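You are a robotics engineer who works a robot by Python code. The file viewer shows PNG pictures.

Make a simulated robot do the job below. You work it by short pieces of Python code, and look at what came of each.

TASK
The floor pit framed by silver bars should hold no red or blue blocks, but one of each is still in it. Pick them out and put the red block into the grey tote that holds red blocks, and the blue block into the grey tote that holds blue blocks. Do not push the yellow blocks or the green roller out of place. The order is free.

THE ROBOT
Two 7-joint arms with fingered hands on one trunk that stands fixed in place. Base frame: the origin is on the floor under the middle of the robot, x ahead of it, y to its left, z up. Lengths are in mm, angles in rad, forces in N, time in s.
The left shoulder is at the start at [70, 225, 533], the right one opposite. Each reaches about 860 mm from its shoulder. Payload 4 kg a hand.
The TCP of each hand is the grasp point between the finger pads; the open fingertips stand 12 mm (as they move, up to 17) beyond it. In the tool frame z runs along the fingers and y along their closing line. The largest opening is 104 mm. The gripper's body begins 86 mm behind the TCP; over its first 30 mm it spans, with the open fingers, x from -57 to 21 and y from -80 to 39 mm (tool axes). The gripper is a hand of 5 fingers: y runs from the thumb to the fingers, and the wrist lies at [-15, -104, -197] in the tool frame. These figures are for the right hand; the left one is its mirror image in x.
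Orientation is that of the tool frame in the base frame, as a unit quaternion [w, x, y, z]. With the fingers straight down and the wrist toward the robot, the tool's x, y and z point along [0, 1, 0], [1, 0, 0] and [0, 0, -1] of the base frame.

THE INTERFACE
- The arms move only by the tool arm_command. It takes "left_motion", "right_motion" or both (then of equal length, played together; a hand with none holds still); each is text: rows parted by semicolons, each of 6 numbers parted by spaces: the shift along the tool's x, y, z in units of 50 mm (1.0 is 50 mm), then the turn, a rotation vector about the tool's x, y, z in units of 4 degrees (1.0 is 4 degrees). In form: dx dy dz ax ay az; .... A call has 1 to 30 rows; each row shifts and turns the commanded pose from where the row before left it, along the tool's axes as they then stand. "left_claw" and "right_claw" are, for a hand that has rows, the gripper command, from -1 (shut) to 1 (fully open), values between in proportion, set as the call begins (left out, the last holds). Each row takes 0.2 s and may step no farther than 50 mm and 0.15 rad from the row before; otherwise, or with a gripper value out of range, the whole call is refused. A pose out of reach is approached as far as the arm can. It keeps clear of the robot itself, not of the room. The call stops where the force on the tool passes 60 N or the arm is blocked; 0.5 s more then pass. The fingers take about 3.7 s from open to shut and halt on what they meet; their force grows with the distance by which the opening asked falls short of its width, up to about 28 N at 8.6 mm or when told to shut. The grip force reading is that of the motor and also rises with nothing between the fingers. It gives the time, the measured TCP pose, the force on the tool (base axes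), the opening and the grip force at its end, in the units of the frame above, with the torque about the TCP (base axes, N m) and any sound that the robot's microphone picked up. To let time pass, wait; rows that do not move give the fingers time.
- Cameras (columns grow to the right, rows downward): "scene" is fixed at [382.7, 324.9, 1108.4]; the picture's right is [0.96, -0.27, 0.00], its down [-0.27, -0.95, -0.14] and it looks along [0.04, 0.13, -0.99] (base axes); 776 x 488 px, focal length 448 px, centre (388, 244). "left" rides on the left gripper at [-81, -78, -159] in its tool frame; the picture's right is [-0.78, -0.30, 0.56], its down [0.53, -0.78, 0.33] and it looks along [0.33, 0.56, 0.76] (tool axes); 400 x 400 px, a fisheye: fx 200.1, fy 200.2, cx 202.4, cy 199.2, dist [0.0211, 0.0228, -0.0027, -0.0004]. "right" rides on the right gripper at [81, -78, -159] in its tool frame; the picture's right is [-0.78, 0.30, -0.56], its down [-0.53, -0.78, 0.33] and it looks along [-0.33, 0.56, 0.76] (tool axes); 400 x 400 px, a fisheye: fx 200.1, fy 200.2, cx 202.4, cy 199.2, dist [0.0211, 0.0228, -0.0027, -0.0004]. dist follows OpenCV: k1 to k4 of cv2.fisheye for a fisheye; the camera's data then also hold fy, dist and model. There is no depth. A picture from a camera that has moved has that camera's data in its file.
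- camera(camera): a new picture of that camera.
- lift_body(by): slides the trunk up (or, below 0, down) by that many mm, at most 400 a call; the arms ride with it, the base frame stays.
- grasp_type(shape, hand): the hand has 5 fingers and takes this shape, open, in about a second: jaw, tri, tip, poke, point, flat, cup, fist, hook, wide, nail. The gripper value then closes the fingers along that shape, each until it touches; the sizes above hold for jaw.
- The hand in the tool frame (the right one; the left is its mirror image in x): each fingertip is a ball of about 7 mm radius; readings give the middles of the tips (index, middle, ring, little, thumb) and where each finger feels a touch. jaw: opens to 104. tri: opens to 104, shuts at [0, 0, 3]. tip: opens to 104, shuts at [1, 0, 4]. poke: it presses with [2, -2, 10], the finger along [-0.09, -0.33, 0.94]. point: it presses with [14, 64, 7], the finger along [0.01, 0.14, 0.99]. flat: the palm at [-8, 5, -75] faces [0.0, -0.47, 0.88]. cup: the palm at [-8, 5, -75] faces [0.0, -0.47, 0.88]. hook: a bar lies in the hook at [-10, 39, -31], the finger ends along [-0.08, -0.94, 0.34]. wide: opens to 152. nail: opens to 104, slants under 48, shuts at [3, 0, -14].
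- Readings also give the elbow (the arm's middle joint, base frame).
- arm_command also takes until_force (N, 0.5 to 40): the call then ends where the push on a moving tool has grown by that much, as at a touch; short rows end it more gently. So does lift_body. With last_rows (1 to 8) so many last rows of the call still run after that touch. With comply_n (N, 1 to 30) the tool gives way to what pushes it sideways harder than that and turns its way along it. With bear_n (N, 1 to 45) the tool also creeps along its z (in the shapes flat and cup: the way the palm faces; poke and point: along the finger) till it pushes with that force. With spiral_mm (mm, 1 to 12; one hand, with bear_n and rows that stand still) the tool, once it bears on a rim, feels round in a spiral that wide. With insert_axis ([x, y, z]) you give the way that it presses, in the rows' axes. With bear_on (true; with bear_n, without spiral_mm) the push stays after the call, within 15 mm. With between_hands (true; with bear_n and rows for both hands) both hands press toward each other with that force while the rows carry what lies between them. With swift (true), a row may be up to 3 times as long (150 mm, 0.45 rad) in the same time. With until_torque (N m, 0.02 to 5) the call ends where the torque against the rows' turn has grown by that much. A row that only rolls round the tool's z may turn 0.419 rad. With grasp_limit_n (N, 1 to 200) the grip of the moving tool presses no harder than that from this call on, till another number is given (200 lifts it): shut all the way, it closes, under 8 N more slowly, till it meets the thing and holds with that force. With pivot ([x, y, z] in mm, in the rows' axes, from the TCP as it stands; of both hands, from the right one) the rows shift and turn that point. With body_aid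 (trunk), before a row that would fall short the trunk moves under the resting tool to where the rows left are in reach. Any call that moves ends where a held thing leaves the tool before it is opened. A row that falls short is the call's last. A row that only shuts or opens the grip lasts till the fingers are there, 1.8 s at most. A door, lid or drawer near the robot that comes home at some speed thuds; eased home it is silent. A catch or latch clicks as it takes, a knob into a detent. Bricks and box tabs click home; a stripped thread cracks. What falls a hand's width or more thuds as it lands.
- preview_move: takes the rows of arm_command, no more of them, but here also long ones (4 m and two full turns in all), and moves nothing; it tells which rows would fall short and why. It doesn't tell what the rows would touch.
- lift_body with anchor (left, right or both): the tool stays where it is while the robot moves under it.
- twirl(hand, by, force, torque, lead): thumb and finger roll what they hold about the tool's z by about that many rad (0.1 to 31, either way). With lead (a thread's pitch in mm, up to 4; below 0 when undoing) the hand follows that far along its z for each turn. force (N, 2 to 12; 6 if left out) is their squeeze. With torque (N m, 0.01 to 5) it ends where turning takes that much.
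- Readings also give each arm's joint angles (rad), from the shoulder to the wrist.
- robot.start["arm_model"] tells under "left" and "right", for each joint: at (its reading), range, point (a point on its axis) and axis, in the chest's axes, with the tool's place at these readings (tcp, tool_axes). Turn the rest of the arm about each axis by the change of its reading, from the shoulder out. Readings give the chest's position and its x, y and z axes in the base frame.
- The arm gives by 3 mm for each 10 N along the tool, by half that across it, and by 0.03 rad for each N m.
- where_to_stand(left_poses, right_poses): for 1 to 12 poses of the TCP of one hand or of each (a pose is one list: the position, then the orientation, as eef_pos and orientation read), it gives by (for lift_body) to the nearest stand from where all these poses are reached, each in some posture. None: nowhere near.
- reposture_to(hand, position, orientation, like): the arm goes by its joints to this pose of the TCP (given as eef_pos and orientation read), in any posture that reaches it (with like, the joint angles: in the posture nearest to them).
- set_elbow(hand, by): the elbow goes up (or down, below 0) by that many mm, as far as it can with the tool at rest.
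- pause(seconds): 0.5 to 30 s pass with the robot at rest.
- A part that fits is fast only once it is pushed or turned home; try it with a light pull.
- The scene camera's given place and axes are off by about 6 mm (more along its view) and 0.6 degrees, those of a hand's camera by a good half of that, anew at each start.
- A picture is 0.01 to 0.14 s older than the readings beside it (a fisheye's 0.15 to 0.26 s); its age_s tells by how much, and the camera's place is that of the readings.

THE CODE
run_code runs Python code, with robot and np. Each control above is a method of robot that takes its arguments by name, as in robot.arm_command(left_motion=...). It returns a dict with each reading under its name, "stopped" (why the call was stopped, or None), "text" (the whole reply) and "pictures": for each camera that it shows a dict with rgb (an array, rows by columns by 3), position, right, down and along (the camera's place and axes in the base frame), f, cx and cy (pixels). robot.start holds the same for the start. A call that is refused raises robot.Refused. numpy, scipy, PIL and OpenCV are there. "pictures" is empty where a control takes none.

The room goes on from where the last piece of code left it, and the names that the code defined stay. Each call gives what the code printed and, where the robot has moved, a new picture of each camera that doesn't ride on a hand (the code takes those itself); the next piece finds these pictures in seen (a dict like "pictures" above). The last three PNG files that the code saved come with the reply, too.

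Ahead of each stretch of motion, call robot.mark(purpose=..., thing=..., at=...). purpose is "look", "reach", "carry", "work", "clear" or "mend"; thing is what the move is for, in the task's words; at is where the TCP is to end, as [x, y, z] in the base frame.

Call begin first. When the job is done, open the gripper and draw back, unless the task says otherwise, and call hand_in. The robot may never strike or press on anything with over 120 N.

Request:
begin()

```text
The code runs in /workdir/runs/start0.
time: 0.0
left_eef_pos: [355.7, 405.7, 395.5]
left_orientation: [-0.001, 0.707, 0.707, -0.001]
left_contact_force: [0.4, 0.2, -0.3]
left_torque: [0.01, 0.02, -0.02]
left_gripper_width: 103.5
left_gripper_force: 0.0
left_shape: jaw
left_fingertips: [[-6.1, 58.8, 3.0], [11.0, 59.7, 4.0], [28.1, 59.3, 0.1], [42.9, 57.1, -18.5], [-0.1, -58.9, 2.5]]
left_joint angles: [-0.422, 1.107, 0.963, 2.386, 1.314, -1.627, 0.41]
left_elbow: [25.9, 527.8, 406.5]
right_eef_pos: [605.4, 76.2, 317.7]
right_orientation: [-0.001, 0.708, 0.707, -0.001]
right_contact_force: [0.2, 0.2, 0.1]
right_torque: [-0.01, 0.03, -0.01]
right_gripper_width: 103.9
right_gripper_force: 0.0
right_shape: jaw
right_fingertips: [[5.8, 57.7, 2.6], [-10.5, 59.0, 3.6], [-28.1, 59.0, 0.2], [-43.1, 56.5, -18.9], [-0.4, -60.0, 2.2]]
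right_joint angles: [1.382, 0.07, -1.372, 1.389, 0.735, -1.518, 1.255]
right_elbow: [395.8, -230.2, 476.8]
trunk travel left (down, up): [-28.0, 912.0]
chest position: [1.4, 0.1, 532.4]
chest axes: [[1.0, -0.0004, -0.0001], [0.0004, 1.0, -0.0002], [0.0001, 0.0002, 1.0]]
at 0 s; pictures: scene
```

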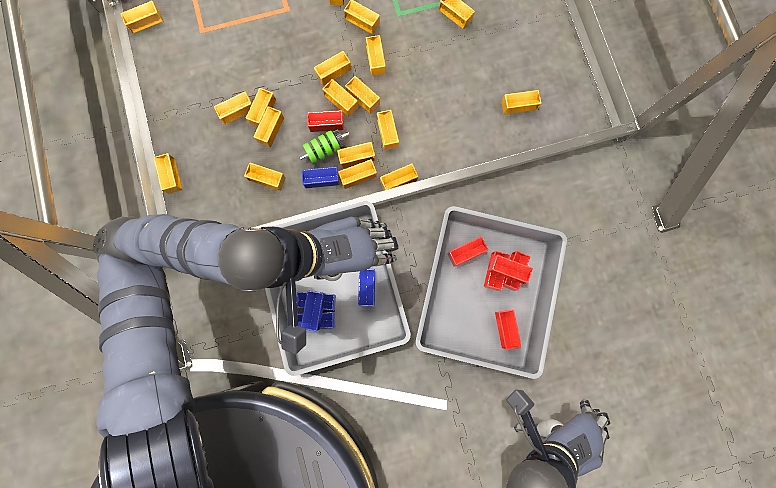

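```python
from PIL import Image
import cv2
print(robot.start.keys())
print(robot.start['arm_model'])
s=robot.camera(camera='scene'); P=s['pictures']['scene']
print({k:v for k,v in P.items() if k!='rgb'})
Image.fromarray(P['rgb']).save('scene0.png')
im=Image.fromarray(P['rgb']).crop((230,70,430,230)).resize((1200,960),Image.BICUBIC); im.save('crop.png')
l=robot.camera(camera='left'); L=l['pictures']['left']
print({k:v for k,v in L.items() if k!='rgb'})
Image.fromarray(L['rgb']).resize((1000,1000),Image.BICUBIC).save('left.png')
```

```text
dict_keys(['stopped', 'text', 'time', 'left_eef_pos', 'left_orientation', 'left_contact_force', 'left_torque', 'left_gripper_width', 'left_gripper_force', 'left_shape', 'left_fingertips', 'left_joint angles', 'left_elbow', 'right_eef_pos', 'right_orientation', 'right_contact_force', 'right_torque', 'right_gripper_width', 'right_gripper_force', 'right_shape', 'right_fingertips', 'right_joint angles', 'right_elbow', 'trunk travel left (down, up)', 'chest position', 'chest axes', 'pictures', 'arm_model'])
{'left': {'at': [-0.42289, 1.10689, 0.9636, 2.38674, 1.31406, -1.62682, 0.41068], 'range': [[-1.15192, 2.96706], [-0.40143, 2.56563], [-2.56563, 2.56563], [0.03491, 2.51327], [-2.86234, 2.86234], [-2.00713, 2.00713], [-3.00197, 3.00197]], 'point': [[69.9, 154.9, 0.1], [69.9, 224.9, 0.1], [51.8, 313.4, -40.3], [25.8, 527.4, -125.8], [104.4, 505.3, -65.9], [251.2, 421.1, 59.6], [284.3, 421.0, 15.7]], 'axis': [[0.0, -1.0, -0.0002], [0.912, 0.0001, -0.4102], [0.1836, -0.8944, 0.4079], [0.5396, -0.2552, -0.8023], [-0.6967, 0.3997, -0.5957], [-0.3202, -0.9164, -0.2403], [-0.6019, 0.0009, 0.7985]], 'slides': [False, False, False, False, False, False, False], 'tcp': [355.7, 405.9, -137.6], 'tool_axes': [[0.0015, 1.0, 0.0], [1.0, -0.0015, 0.0002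], [0.0002, 0.0, -1.0]]}, 'right': {'at': [1.38248, 0.07016, -1.37131, 1.38876, 0.73513, -1.51791, 1.25402], 'range': [[-1.15192, 2.96706], [-0.40143, 2.56563], [-2.56563, 2.56563], [0.03491, 2.51327], [-2.86234, 2.86234], [-2.00713, 2.00713], [-3.00197, 3.00197]], 'point': [[69.9, -155.1, 0.0], [69.9, -225.1, 0.0], [166.9, -232.0, -18.4], [395.4, -228.7, -57.9], [442.1, -139.4, -47.8], [501.2, 60.6, -17.2], [534.2, 60.6, -61.2]], 'axis': [[0.0, -1.0, -0.0002], [-0.187, 0.0002, -0.9824], [0.9799, -0.07, -0.1866], [0.1697, -0.1979, 0.9654], [0.2802, 0.9489, 0.1452], [0.7595, -0.3117, 0.571], [0.6011, 0.0006, -0.7992]], 'slides': [False, False, False, False, False, False, False], 'tcp': [605.4, 75.7, -214.5], 'tool_axes': [[-0.0001, 1.0, 0.0006], [1.0, 0.0001, -0.001], [-0.001, 0.0006, -1.0]]}}
{'position': array([ 382.7,  324.9, 1108.4]), 'right': array([ 0.9634, -0.2682,  0.    ]), 'down': array([-0.2657, -0.9543, -0.137 ]), 'along': array([ 0.0367,  0.1319, -0.9906]), 'f': 447.6, 'cx': 388.0, 'cy': 244.0, 'age_s': 0.13}
{'position': array([276.4, 323.4, 553.8]), 'right': array([-0.2978, -0.7762, -0.5559]), 'down': array([-0.7758,  0.536 , -0.3329]), 'along': array([ 0.5564,  0.332 , -0.7617]), 'f': 200.1, 'cx': 202.4, 'cy': 199.2, 'fy': 200.2, 'dist': array([ 0.0211,  0.0228, -0.0027, -0.0004]), 'model': 'fisheye', 'age_s': 0.216}
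at 0 s; pictures: scene0.png, crop.png, left.png
```

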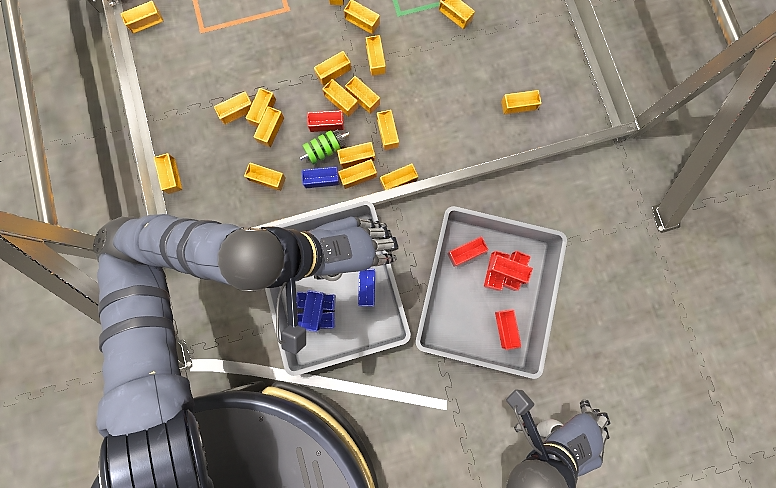

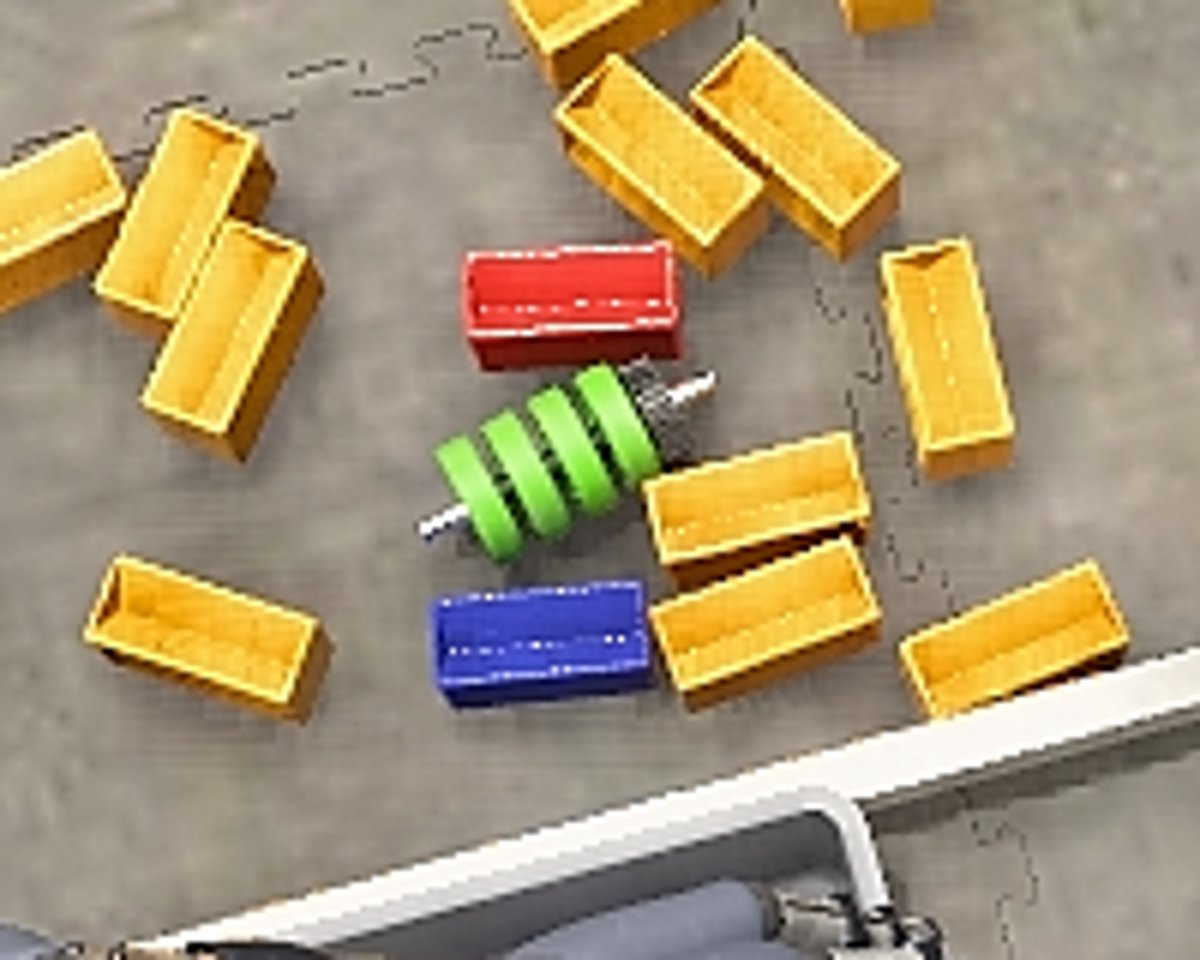

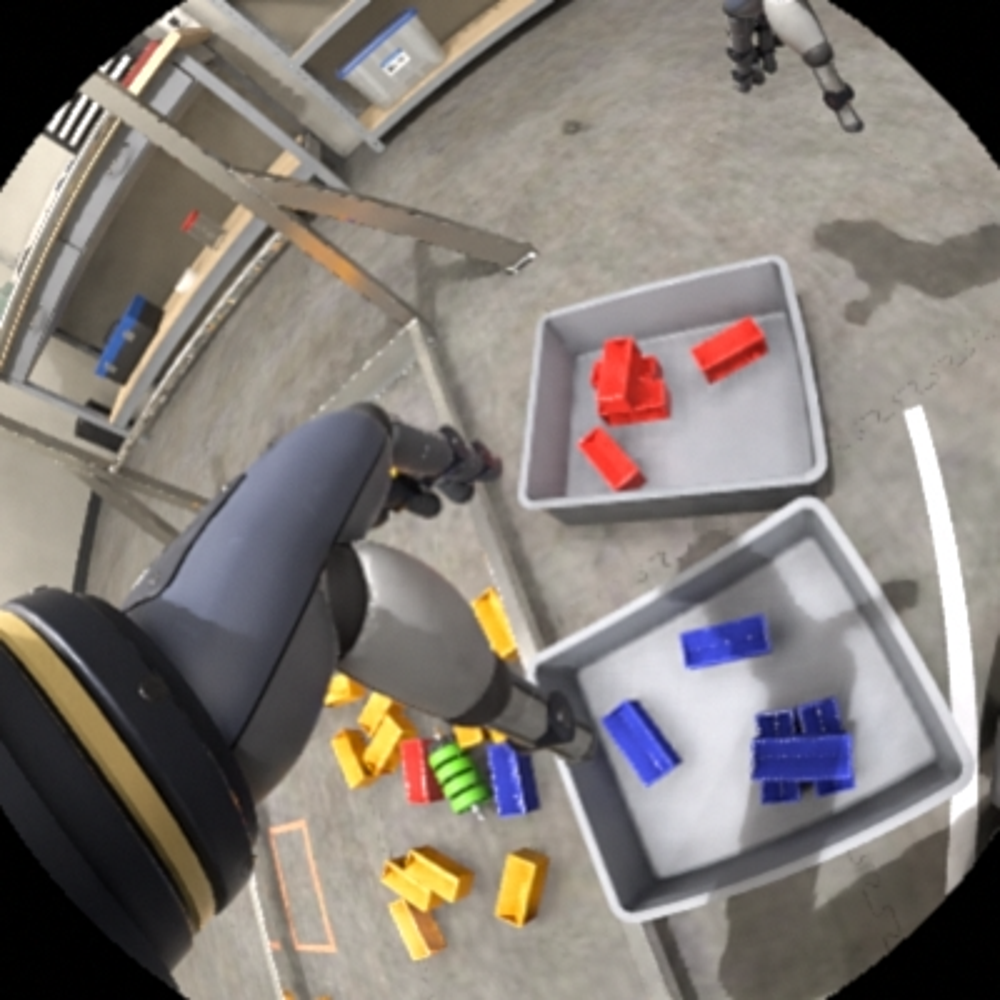

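```python
def ray(C,u,v):
    x=(u-C['cx'])/C['f']; y=(v-C['cy'])/C.get('fy',C['f'])
    if C.get('model')=='fisheye':
        td=np.hypot(x,y); k=C['dist']; t=td
        for _ in range(20):
            t=t-(t*(1+k[0]*t**2+k[1]*t**4+k[2]*t**6+k[3]*t**8)-td)/(1+3*k[0]*t**2+5*k[1]*t**4+7*k[2]*t**6+9*k[3]*t**8)
        d=np.array([np.sin(t)*x/max(td,1e-9),np.sin(t)*y/max(td,1e-9),np.cos(t)])
    else: d=np.array([x,y,1.]); d/=np.linalg.norm(d)
    return d[0]*np.array(C['right'])+d[1]*np.array(C['down'])+d[2]*np.array(C['along'])
def onz(C,u,v,z):
    d=ray(C,u,v); p=np.array(C['position']); return p+d*(z-p[2])/d[2]
def proj(C,p):
    d=np.array(p,float)-C['position']; x,y,z=d@C['right'],d@C['down'],d@C['along']
    if C.get('model')=='fisheye':
        r=np.hypot(x,y); t=np.arctan2(r,z); k=C['dist']; td=t*(1+k[0]*t**2+k[1]*t**4+k[2]*t**6+k[3]*t**8)
        return np.array([C['cx']+C['f']*td*x/r, C['cy']+C['fy']*td*y/r])
    return np.array([C['cx']+C['f']*x/z,C['cy']+C['f']*y/z])
def tri(obs):
    A=np.zeros((3,3));b=np.zeros(3)
    for C,u,v in obs:
        d=ray(C,u,v); d/=np.linalg.norm(d); M=np.eye(3)-np.outer(d,d); A+=M; b+=M@C['position']
    p=np.linalg.solve(A,b); return p,[np.round(proj(C,p)-[u,v],1) for C,u,v in obs]
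def crop(C,box,name,s=None):
    w=box[2]-box[0];h=box[3]-box[1]
    s=s or int(1100/max(w,h))
    Image.fromarray(C['rgb']).crop(box).resize((w*s,h*s),Image.BICUBIC).save(name); return s
np.set_printoptions(precision=1,suppress=True)
def sc(u,v): return (230+(u+.5)/6-.5,70+(v+.5)/6-.5)
for n,pts in dict(red=[(466,255),(672,241),(677,322),(471,338)],blue=[(432,601),(642,581),(648,667),(440,688)]).items():
    for z in (30,40):
        q=[onz(P,*sc(*p),z) for p in pts]; print(n,z,q,np.mean(q,0),np.linalg.norm(q[1]-q[0]),np.linalg.norm(q[2]-q[1]))
print(crop(L,(140,265,240,345),'l1.png'))
R=robot.camera(camera='right')['pictures']['right']
Image.fromarray(R['rgb']).resize((1000,1000),Image.BICUBIC).save('right.png')
print(crop(P,(260,190,580,390),'totes.png',4))
```

```text
red 30 [array([316. , 848.7,  30. ]), array([401.4, 831.4,  30. ]), array([394.3, 796.1,  30. ]), array([309. , 812.5,  30. ])] [355.2 822.2  30. ] 87.18993923094642 36.01684768233779
red 40 [array([316.6, 843.8,  40. ]), array([401.3, 826.7,  40. ]), array([394.2, 791.7,  40. ]), array([309.7, 808. ,  40. ])] [355.4 817.5  40. ] 86.38142718318171 35.68286356065442
blue 30 [array([265.5, 705.9,  30. ]), array([351.6, 690.9,  30. ]), array([344.6, 654.6,  30. ]), array([259.6, 669. ,  30. ])] [305.3 680.1  30. ] 87.41486294410385 36.903277544625034
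blue 40 [array([266.5, 702.4,  40. ]), array([351.9, 687.5,  40. ]), array([345. , 651.6,  40. ]), array([260.8, 665.8,  40. ])] [306.  676.8  40. ] 86.60426517941451 36.56107356145908
11
4
at 0 s; pictures: l1.png, right.png, totes.png
```

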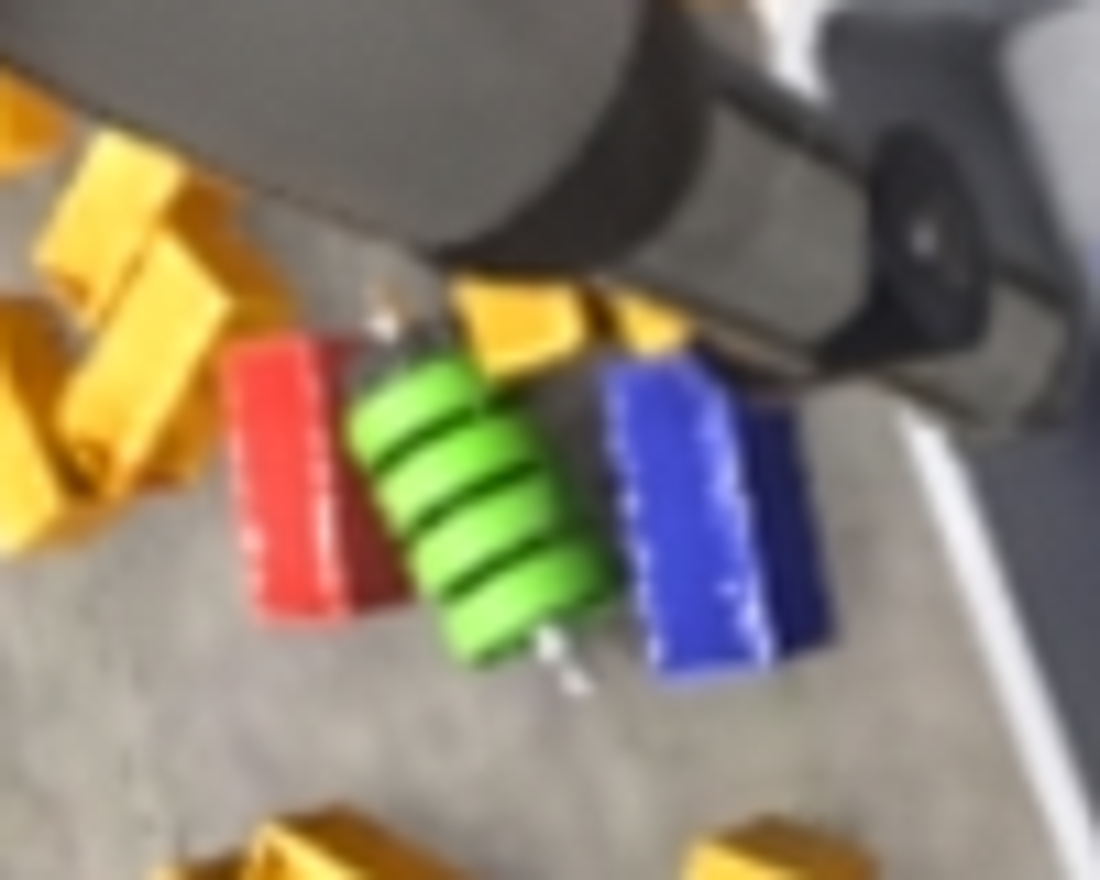

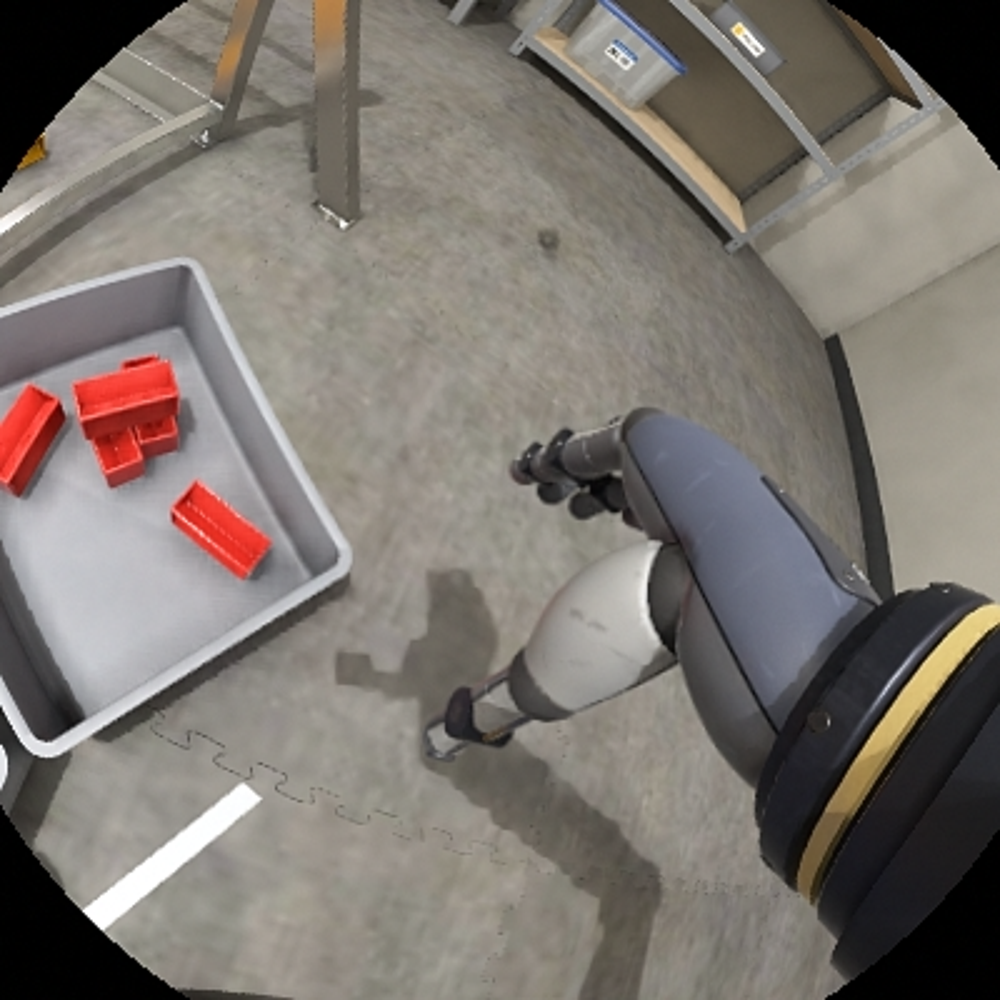

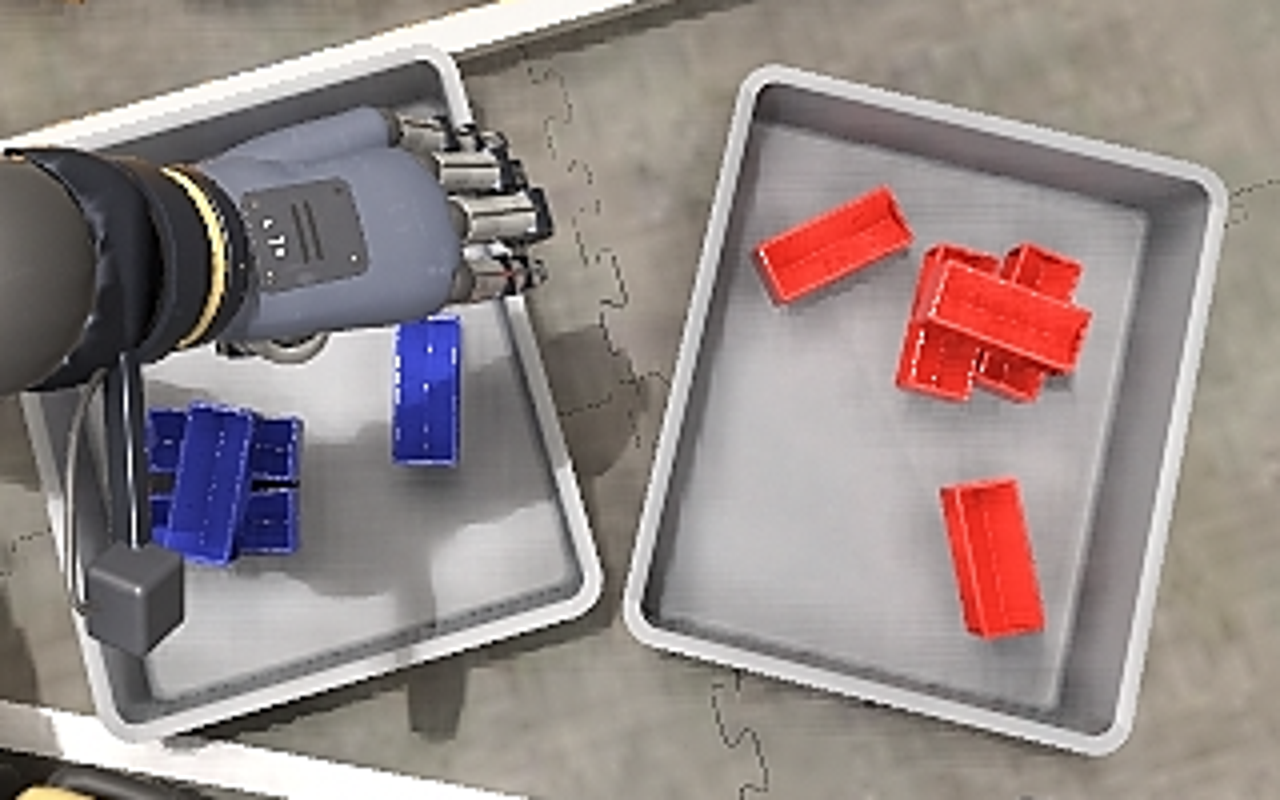

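```python
print(crop(P,(0,0,260,400),'f1.png',3))
print(crop(P,(540,0,776,260),'f2.png',4))
print(crop(L,(0,0,240,280),'f3.png',4))
def lc(u,v): return (140+(u+.5)/11-.5,265+(v+.5)/11-.5)
for a,b in [((466,255),(255,622)),((672,241),(222,345)),((677,322),(312,335)),((471,338),(345,615)),((432,601),(655,678)),((642,581),(603,365)),((440,688),(772,665))]:
    print(tri([(P,*sc(*a)),(L,*lc(*b))]), onz(L,*lc(*b),38))
def tc(u,v): return (260+(u+.5)/4-.5,190+(v+.5)/4-.5)
def f25(u,v): return ((u+.5)/2.5-.5,(v+.5)/2.5-.5)
print('red tote')
for a,b in [((760,75),(525,503)),((1218,175),(542,318)),((1118,745),(780,262)),((632,630),(822,475))]:
    print(tri([(P,*tc(*a)),(L,*f25(*b))]))
print('blue tote')
for a,b in [((440,52),(535,662)),((595,605),(812,503)),((120,735),(970,778))]:
    print(tri([(P,*tc(*a)),(L,*f25(*b))]))
print('pit corner',tri([(P,637,127),(L,*f25(417,320)),(R,*f25(220,107))]))
print('foot',tri([(P,660,220),(L,*f25(522,263)),(R,*f25(335,215))]))
```

```text
3
4
4
(array([321. , 837.5,  49.9]), [array([1.6, 0.2]), array([-0.1,  1.1])]) [325.8 847.8  38. ]
(array([405.1, 816.4,  56.8]), [array([1.9, 0.5]), array([-0.3,  1.3])]) [414.1 832.   38. ]
(array([398.5, 784.2,  51. ]), [array([2. , 0.6]), array([-0.3,  1.4])]) [405.9 793.   38. ]
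(array([314.7, 802.7,  47.7]), [array([1.9, 0.2]), array([-0.1,  1.4])]) [319.8 809.6  38. ]
(array([272.2, 696.5,  52.5]), [array([1.8, 0.2]), array([-0. ,  1.5])]) [276.4 705.4  38. ]
(array([356.7, 678.3,  59.3]), [array([2. , 0.6]), array([-0.3,  1.6])]) [364.5 690.5  38. ]
(array([266.4, 660.6,  51.7]), [array([1.9, 0.2]), array([-0. ,  1.5])]) [270.5 667.9  38. ]
red tote
(array([576.1, 496.6, 116.5]), [array([0.4, 0.6]), array([-0.3,  0.4])])
(array([805. , 371.9, 121. ]), [array([0.3, 0.9]), array([-0.5,  0.4])])
(array([659.7,  93.2, 104.5]), [array([ 0.1, -0.9]), array([ 0.6, -0.2])])
(array([421.4, 224.6, 120.1]), [array([ 0.1, -1. ]), array([ 0.9, -0.3])])
blue tote
(array([408.7, 557. , 109.2]), [array([2.1, 1.3]), array([-0.9,  1.9])])
(array([406.3, 244.1, 116.1]), [array([ 0. , -1.8]), array([ 1.7, -0.6])])
(array([125.2, 236.5,  47.8]), [array([0.8, 0.2]), array([0. , 0.9])])
pit corner (array([1076.2,  571. ,   80.8]), [array([1.5, 1.2]), array([-0. ,  0.6]), array([-0.4, -0.5])])
foot (array([1083.8,  349.5,   26.7]), [array([ 0., -1.]), array([ 0.9, -0.4]), array([-0.4, -0.4])])
at 0 s; pictures: f1.png, f2.png, f3.png
```

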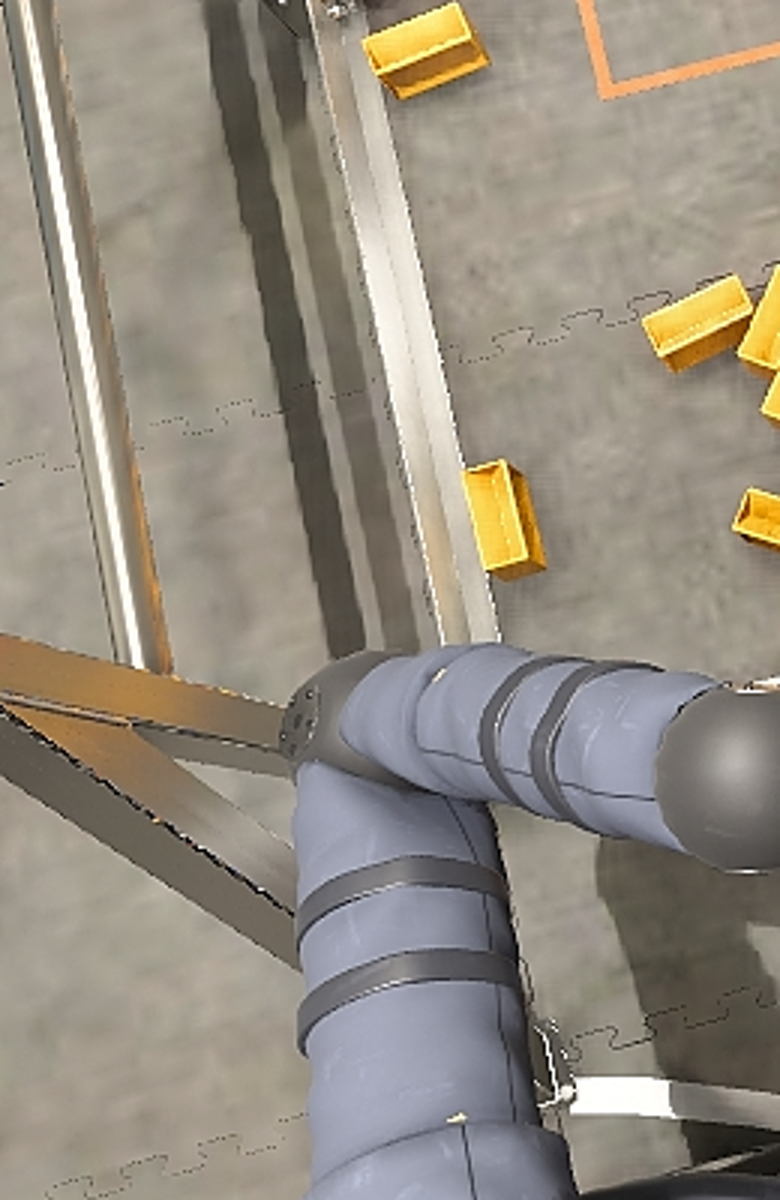

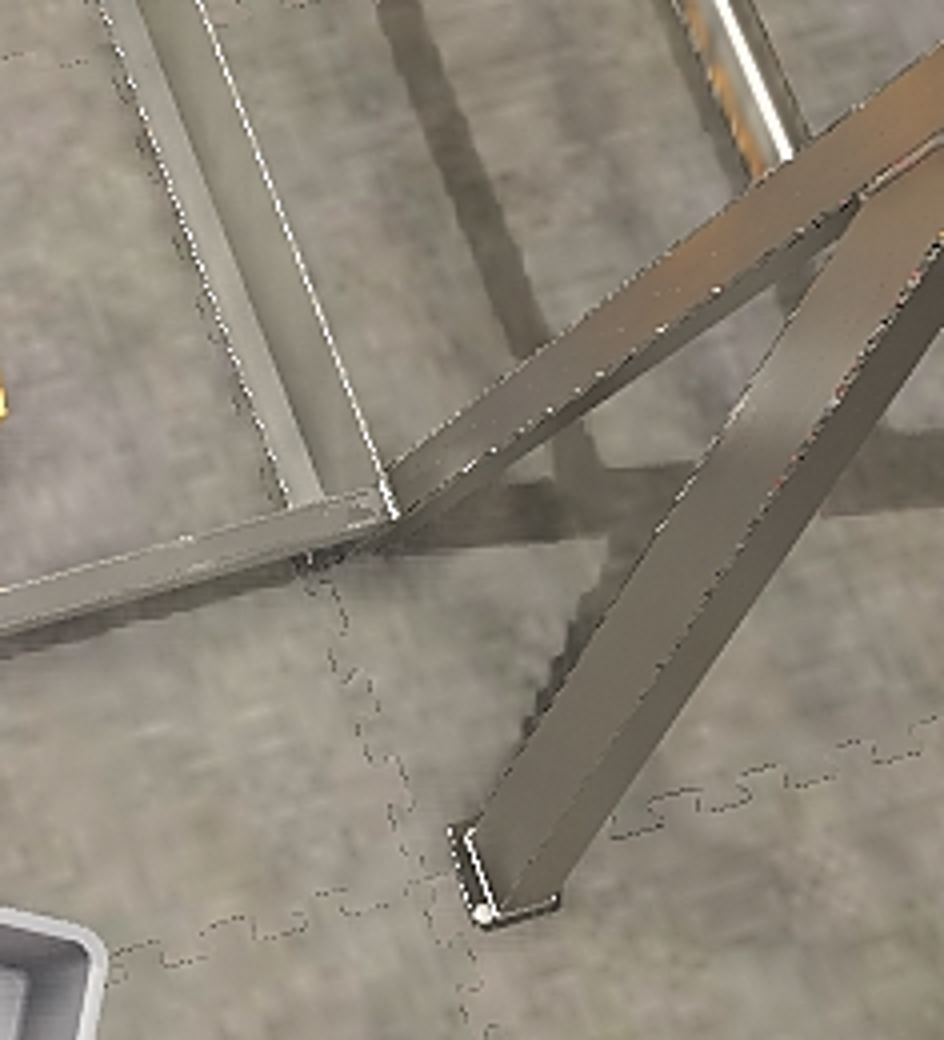

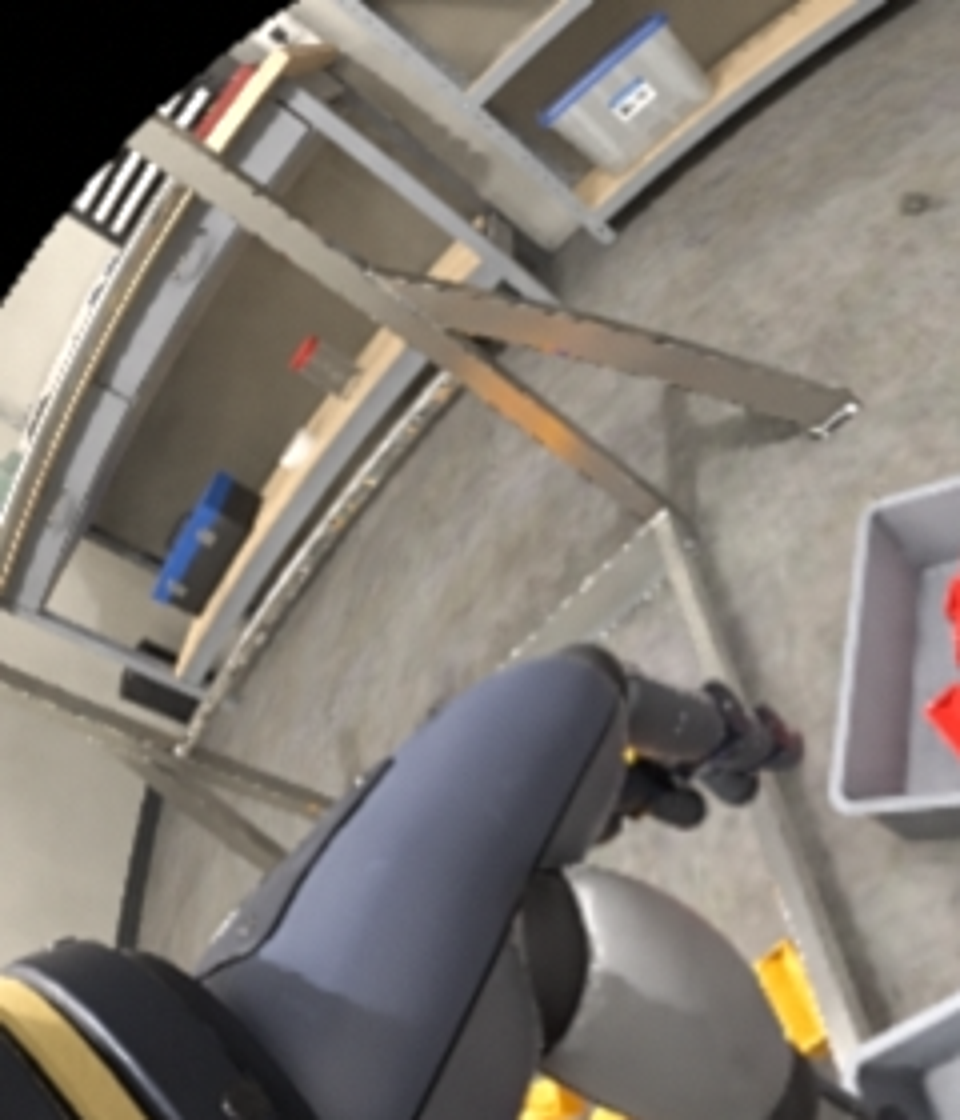

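```python
def projN(C,pts):
    d=pts-np.array(C['position']); x,y,z=d@C['right'],d@C['down'],d@C['along']
    if C.get('model')=='fisheye':
        r=np.hypot(x,y); t=np.arctan2(r,z); k=C['dist']; td=t*(1+k[0]*t**2+k[1]*t**4+k[2]*t**6+k[3]*t**8)
        return C['cx']+C['f']*td*x/r, C['cy']+C['fy']*td*y/r
    return C['cx']+C['f']*x/z,C['cy']+C['f']*y/z
def ortho(C,x0,x1,y0,y1,z,name,s=4,g=20):
    X,Y=np.meshgrid(np.arange(x0,x1,1/s),np.arange(y1,y0,-1/s))
    u,v=projN(C,np.stack([X,Y,X*0+z],-1))
    im=cv2.remap(np.ascontiguousarray(C['rgb']),u.astype('f4'),v.astype('f4'),cv2.INTER_CUBIC)
    o=im.copy()
    for x in range(int(np.ceil(x0/g)*g),x1,g):
        cv2.line(o,(int((x-x0)*s),0),(int((x-x0)*s),im.shape[0]),(0,255,255),1)
    for y in range(int(np.ceil(y0/g)*g),y1,g):
        cv2.line(o,(0,int((y1-y)*s)),(im.shape[1],int((y1-y)*s)),(0,255,255),1)
    im=cv2.addWeighted(im,.7,o,.3,0)
    for x in range(int(np.ceil(x0/g)*g),x1,g): cv2.putText(im,str(x),(int((x-x0)*s)+2,14),0,.45,(0,0,0),1)
    for y in range(int(np.ceil(y0/g)*g),y1,g): cv2.putText(im,str(y),(2,int((y1-y)*s)-2),0,.45,(0,0,0),1)
    Image.fromarray(im).save(name); return im
# average several stills for less grain
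Ps=[robot.camera(camera='scene')['pictures']['scene']['rgb'].astype(float) for _ in range(4)]
P=dict(P); P['rgb']=np.mean(Ps,0).astype('u1'); P0=P; L0=L; R0=R
ortho(P,220,500,590,900,38,'o1.png',3.5)
for n,p,z in [('axle l',(422,533),25),('axle r',(715,377),25),('w1',(478,497),25),('w4',(617,425),25)]:
    print(n,onz(P,*sc(*p),z))
print('left bar',onz(P,157,210,50),onz(P,112,10,50),'near bar',onz(P,400,193,50),onz(P,300,216,50),onz(P,600,136,50))
print('left foot',onz(P,187,363,10))
from scipy.spatial.transform import Rotation as Rot
def Rm(yaw,pitch=0,roll=0):
    a=np.radians(yaw); y=np.array([np.cos(a),np.sin(a),0]); z=np.array([0,0,-1.]); x=np.cross(y,z)
    return np.stack([x,y,z],1)@Rot.from_euler('xy',[pitch,roll],degrees=True).as_matrix()
def q(Rr):
    x=Rot.from_matrix(Rr).as_quat(); return [x[3],x[0],x[1],x[2]]
def Rq(qq): return Rot.from_quat([qq[1],qq[2],qq[3],qq[0]]).as_matrix()
for p,yaw in [((345,825,18),80),((320,678,18),80),((320,320,25),40),((520,280,25),0),((520,280,25),30)]:
    print(p,robot.where_to_stand(left_poses=[list(p)+q(Rm(yaw))])['text'])
```

```text
axle l [268.  737.3  25. ]
axle r [403.6 770.4  25. ]
w1 [294.4 746.2  25. ]
w4 [358.5 761.1  25. ]
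left bar [-92.7 695.1  50. ] [ -99.2 1241.9   50. ] near bar [483.4 578.3  50. ] [236.  588.2  50. ] [998.5 584.8  50. ]
left foot [-116.3  323.4   10. ]
(345, 825, 18) by: None
(320, 678, 18) by: 0.0
(320, 320, 25) by: 0.0
(520, 280, 25) by: 0.0
(520, 280, 25) by: 0.0
at 0 s; pictures: scene, o1.png
```

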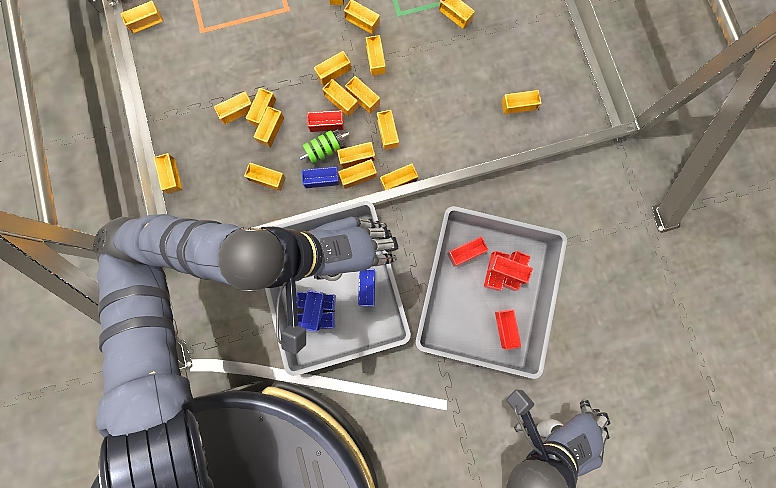

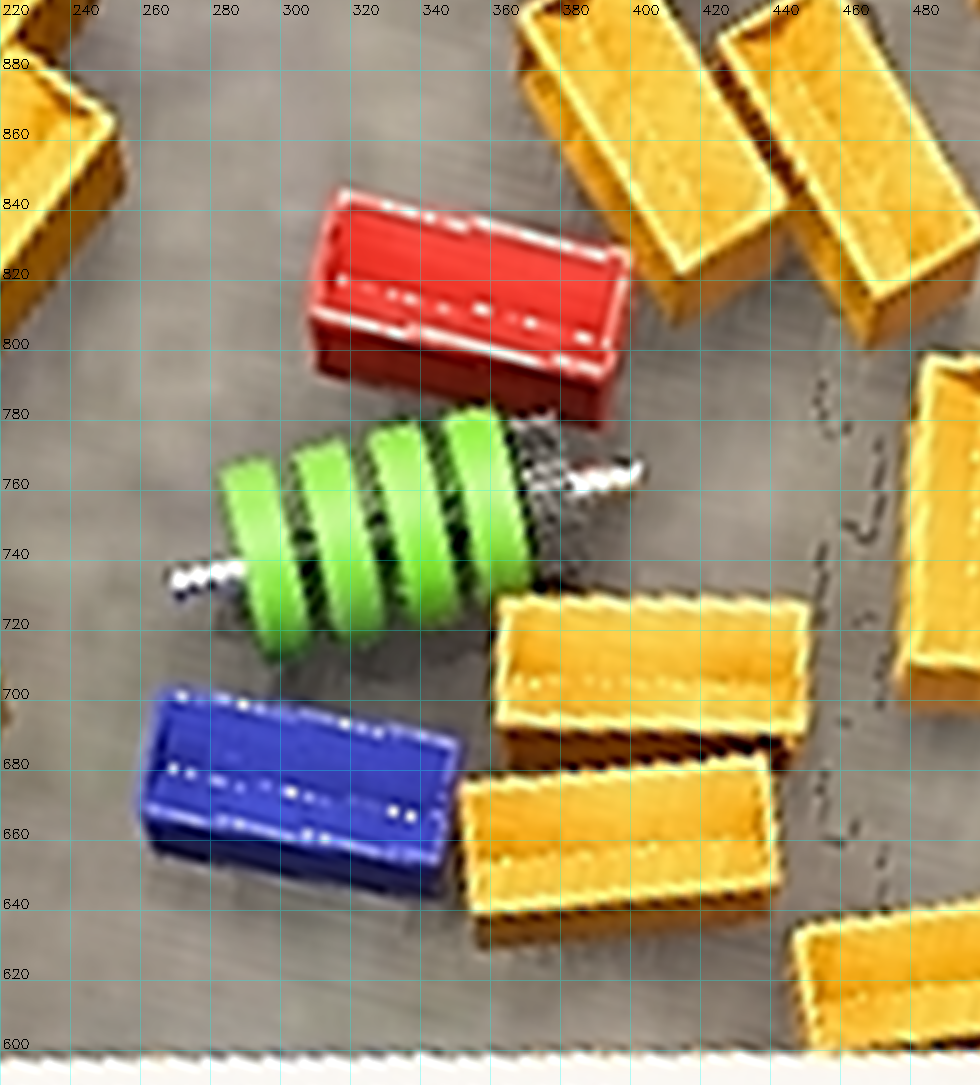

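```python
from scipy.spatial.transform import Slerp
from scipy.special import comb
st=robot.start
cmd={'p':np.array(st['left_eef_pos'],float),'R':Rq(st['left_orientation'])}
def bez(ctrl,n=400):
    c=np.array(ctrl,float); k=len(c)-1; t=np.linspace(0,1,n)[:,None]
    return sum(comb(k,i)*t**i*(1-t)**(k-i)*c[i] for i in range(k+1))
def prof(n,a=0.3):
    t=(np.arange(n*20)+.5)/(n*20); v=np.minimum(1,np.minimum(t,1-t)/a)*0.85+0.15
    s=np.cumsum(v)/v.sum(); return s[19::20]
def poses(curve,R0_,R1,n,r0=0,r1=1):
    d=np.r_[0,np.cumsum(np.linalg.norm(np.diff(curve,axis=0),axis=1))]; s=prof(n)
    ps=np.stack([np.interp(s*d[-1],d,curve[:,i]) for i in range(3)],1)
    sl=Slerp([0,1],Rot.from_matrix([R0_,R1])); u=np.clip((s-r0)/(r1-r0),0,1)
    return list(zip(ps,sl(u).as_matrix()))
def rows(ps,p=None,Rr=None):
    p=cmd['p'] if p is None else p; Rr=cmd['R'] if Rr is None else Rr; out=[];mx=0;ma=0
    for p1,R1 in ps:
        d=Rr.T@(p1-p); a=Rot.from_matrix(Rr.T@R1).as_rotvec(); mx=max(mx,np.linalg.norm(d)); ma=max(ma,np.linalg.norm(a))
        out.append(' '.join('%.5f'%x for x in np.r_[d/50,np.degrees(a)/4])); p,Rr=p1,R1
    print('rows',len(out),'max step %.1f mm %.3f rad'%(mx,ma))
    return '; '.join(out)
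def show(r):
    for k in r:
        if k.startswith('left') or k in('stopped','time','chest position') or 'sound' in k: print(k,r[k])
def play(ps,**kw):
    r=robot.arm_command(left_motion=rows(ps),**kw)
    if r['stopped'] is None: cmd['p'],cmd['R']=ps[-1]
    else: cmd['p'],cmd['R']=np.array(r['left_eef_pos'],float),Rq(r['left_orientation'])
    show(r); print(r['text'].splitlines()[-1]); return r
print('rung',onz(P,48,222,330),onz(P,48,222,300))
ps1=poses(bez([cmd['p'],(335,570,330),(318,675,220),(318,675,85)]),cmd['R'],Rm(80),14,0,.9)
print(robot.preview_move(left_motion=rows(ps1))['text'])
for pit in (0,5,10,15,-5,-10):
    Rr=Rm(78,pit); print(pit,Rr[:,2]*100,robot.where_to_stand(left_poses=[[340,823,24]+q(Rr)])['text'])
a=ortho(L,120,460,210,590,38,'o2.png',2.5)
a=ortho(P,400,840,60,520,38,'o3.png',2)
```

```text
rung [-156.9  627.5  330. ] [-177.7  639.2  300. ]
rows 14 max step 42.1 mm 0.149 rad
every row is in reach
left fingertips at the last pose, as now bent (base frame): [[335.0, 731.0, 82.0], [319.0, 735.0, 81.0], [302.0, 739.0, 85.0], [287.0, 739.0, 104.0], [309.0, 617.0, 83.0]]
0 [   0.    0. -100.] by: None
5 [ -1.8  -8.5 -99.6] by: None
10 [ -3.6 -17.  -98.5] by: None
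15 [ -5.4 -25.3 -96.6] by: None
-5 [  1.8   8.5 -99.6] by: None
-10 [  3.6  17.  -98.5] by: None
at 0 s; pictures: scene, o2.png, o3.png
```

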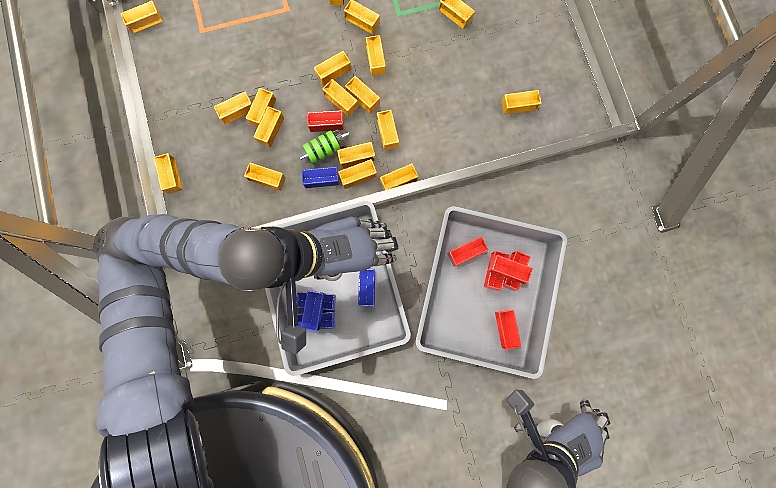

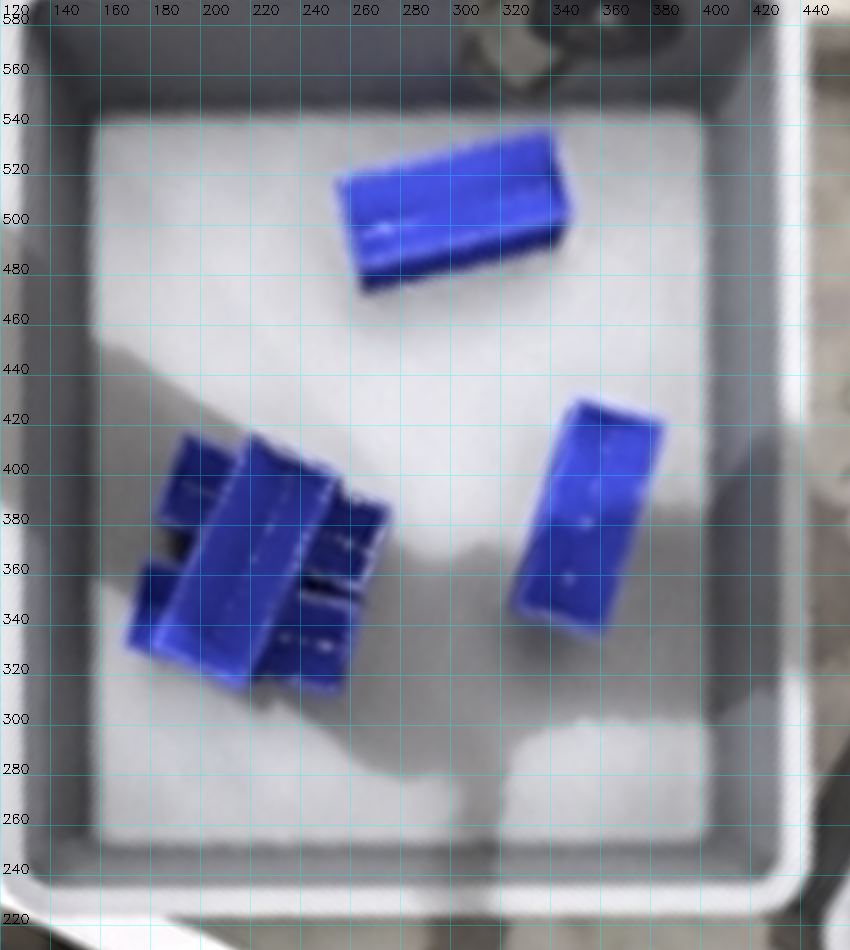

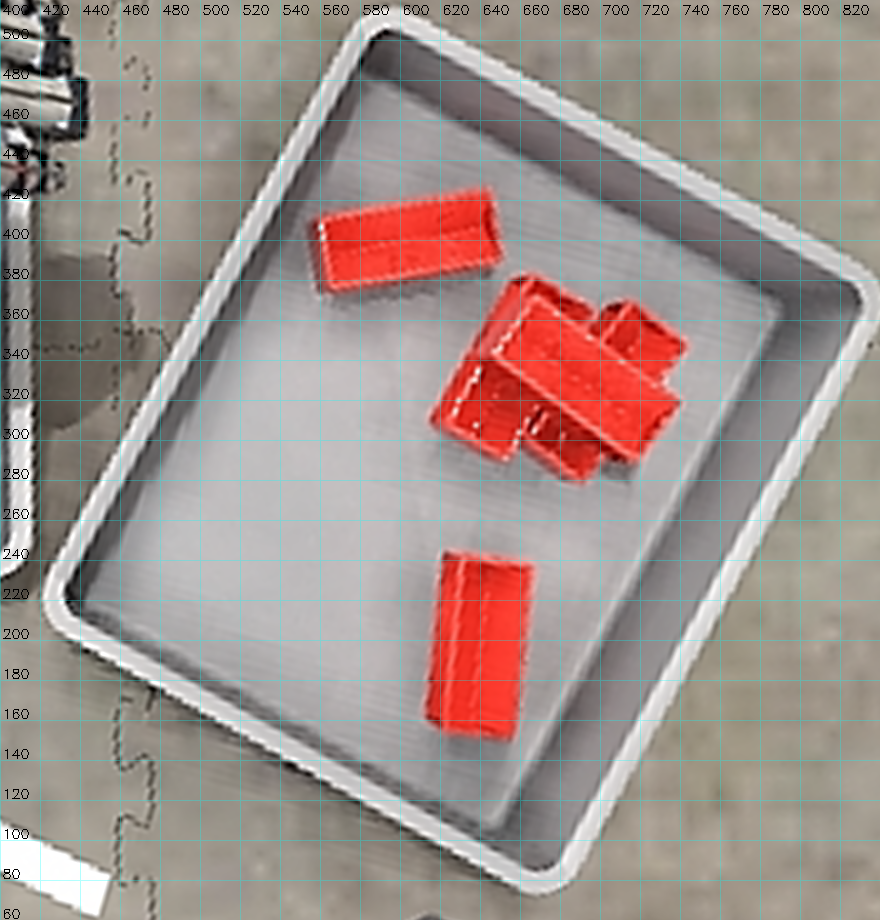

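```python
M=robot.start['arm_model']['left']
pts=np.array(M['point']);axs=np.array(M['axis']);q0=np.array(M['at'])
def fk(qq,chest=np.array([0,0,533.])):
    Rr=np.eye(3);t=np.zeros(3);J=[]
    for i in range(7):
        J.append(Rr@pts[i]+t+chest)
        Ri=Rot.from_rotvec(axs[i]/np.linalg.norm(axs[i])*(qq[i]-q0[i])).as_matrix()
        t=Rr@(pts[i]-Ri@pts[i])+t; Rr=Rr@Ri
    return Rr@np.array(M['tcp'])+t+chest, Rr@np.array(M['tool_axes']).T, np.array(J)
for e in (0.035,0.2,0.3,0.4,0.5,0.6,0.8):
    qq=q0.copy();qq[3]=e;J=fk(qq)[2];print(e,np.linalg.norm(J[5]-J[1]))
for pit,rol in [(0,0),(-10,0),(-15,0),(-20,0),(-25,0),(-30,0),(-10,-10),(-20,-10),(0,-10)]:
    Rr=Rm(78,pit,rol); p=np.array([340,823,24.]); w=p+Rr@[15,-104,-197]
    print(pit,rol,Rr[:,2]*100,'d',np.linalg.norm(w-[70,225,533]).round(),np.linalg.norm(w-[70,225,505]).round(),robot.where_to_stand(left_poses=[list(p)+q(Rr)])['text'])
    print('   ',robot.preview_move(left_motion=rows([(np.array([318,675,150.]),Rm(80)),(p+[0,0,80],Rr),(p,Rr)]))['text'])
```

```text
0.035 640.5684028112237
0.2 640.7675088990471
0.3 638.7677619859577
0.4 635.1730064456109
0.5 629.9922542865406
0.6 623.2384946856703
0.8 605.0835984850138
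0 0 [   0.    0. -100.] d 634.0 620.0 by: None
rows 3 max step 366.4 mm 1.396 rad
    every row is in reach
left fingertips at the last pose, as now bent (base frame): [[360.0, 879.0, 21.0], [343.0, 883.0, 20.0], [327.0, 888.0, 24.0], [312.0, 888.0, 43.0], [329.0, 766.0, 22.0]]
-10 0 [  3.6  17.  -98.5] d 617.0 603.0 by: None
rows 3 max step 366.4 mm 1.396 rad
    every row is in reach
left fingertips at the last pose, as now bent (base frame): [[360.0, 878.0, 31.0], [343.0, 883.0, 30.0], [327.0, 887.0, 34.0], [311.0, 884.0, 52.0], [330.0, 767.0, 12.0]]
-15 0 [  5.4  25.3 -96.6] d 612.0 597.0 by: None
rows 3 max step 366.4 mm 1.396 rad
    every row is in reach
left fingertips at the last pose, as now bent (base frame): [[360.0, 878.0, 36.0], [343.0, 882.0, 35.0], [326.0, 886.0, 39.0], [310.0, 881.0, 57.0], [330.0, 768.0, 7.0]]
-20 0 [  7.1  33.5 -94. ] d 609.0 593.0 by: 0.0
rows 3 max step 366.4 mm 1.396 rad
    every row is in reach
left fingertips at the last pose, as now bent (base frame): [[359.0, 876.0, 41.0], [343.0, 881.0, 40.0], [326.0, 884.0, 44.0], [309.0, 878.0, 61.0], [330.0, 770.0, 2.0]]
-25 0 [  8.8  41.3 -90.6] d 609.0 592.0 by: 0.0
rows 3 max step 366.4 mm 1.396 rad
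    every row is in reach
left fingertips at the last pose, as now bent (base frame): [[359.0, 875.0, 46.0], [343.0, 880.0, 45.0], [326.0, 882.0, 49.0], [309.0, 875.0, 65.0], [331.0, 772.0, -3.0]]
-30 0 [ 10.4  48.9 -86.6] d 611.0 593.0 by: None
rows 3 max step 366.4 mm 1.396 rad
    every row is in reach
left fingertips at the last pose, as now bent (base frame): [[358.0, 873.0, 50.0], [342.0, 878.0, 50.0], [325.0, 880.0, 54.0], [308.0, 871.0, 69.0], [331.0, 774.0, -7.0]]
-10 -10 [ 20.3  13.4 -97. ] d 615.0 600.0 by: None
rows 3 max step 366.4 mm 1.396 rad
    every row is in reach
left fingertips at the last pose, as now bent (base frame): [[358.0, 879.0, 32.0], [342.0, 883.0, 28.0], [325.0, 887.0, 29.0], [307.0, 885.0, 45.0], [332.0, 766.0, 12.0]]
-20 -10 [ 23.1  30.1 -92.5] d 608.0 591.0 by: 0.0
rows 3 max step 366.4 mm 1.396 rad
    every row is in reach
left fingertips at the last pose, as now bent (base frame): [[356.0, 877.0, 42.0], [340.0, 882.0, 38.0], [323.0, 885.0, 39.0], [304.0, 880.0, 53.0], [334.0, 769.0, 2.0]]
0 -10 [ 17.   -3.6 -98.5] d 631.0 617.0 by: None
rows 3 max step 366.4 mm 1.396 rad
    every row is in reach
left fingertips at the last pose, as now bent (base frame): [[360.0, 879.0, 22.0], [344.0, 883.0, 18.0], [327.0, 888.0, 19.0], [309.0, 889.0, 35.0], [330.0, 766.0, 22.0]]
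at 0 s; pictures: scene
```

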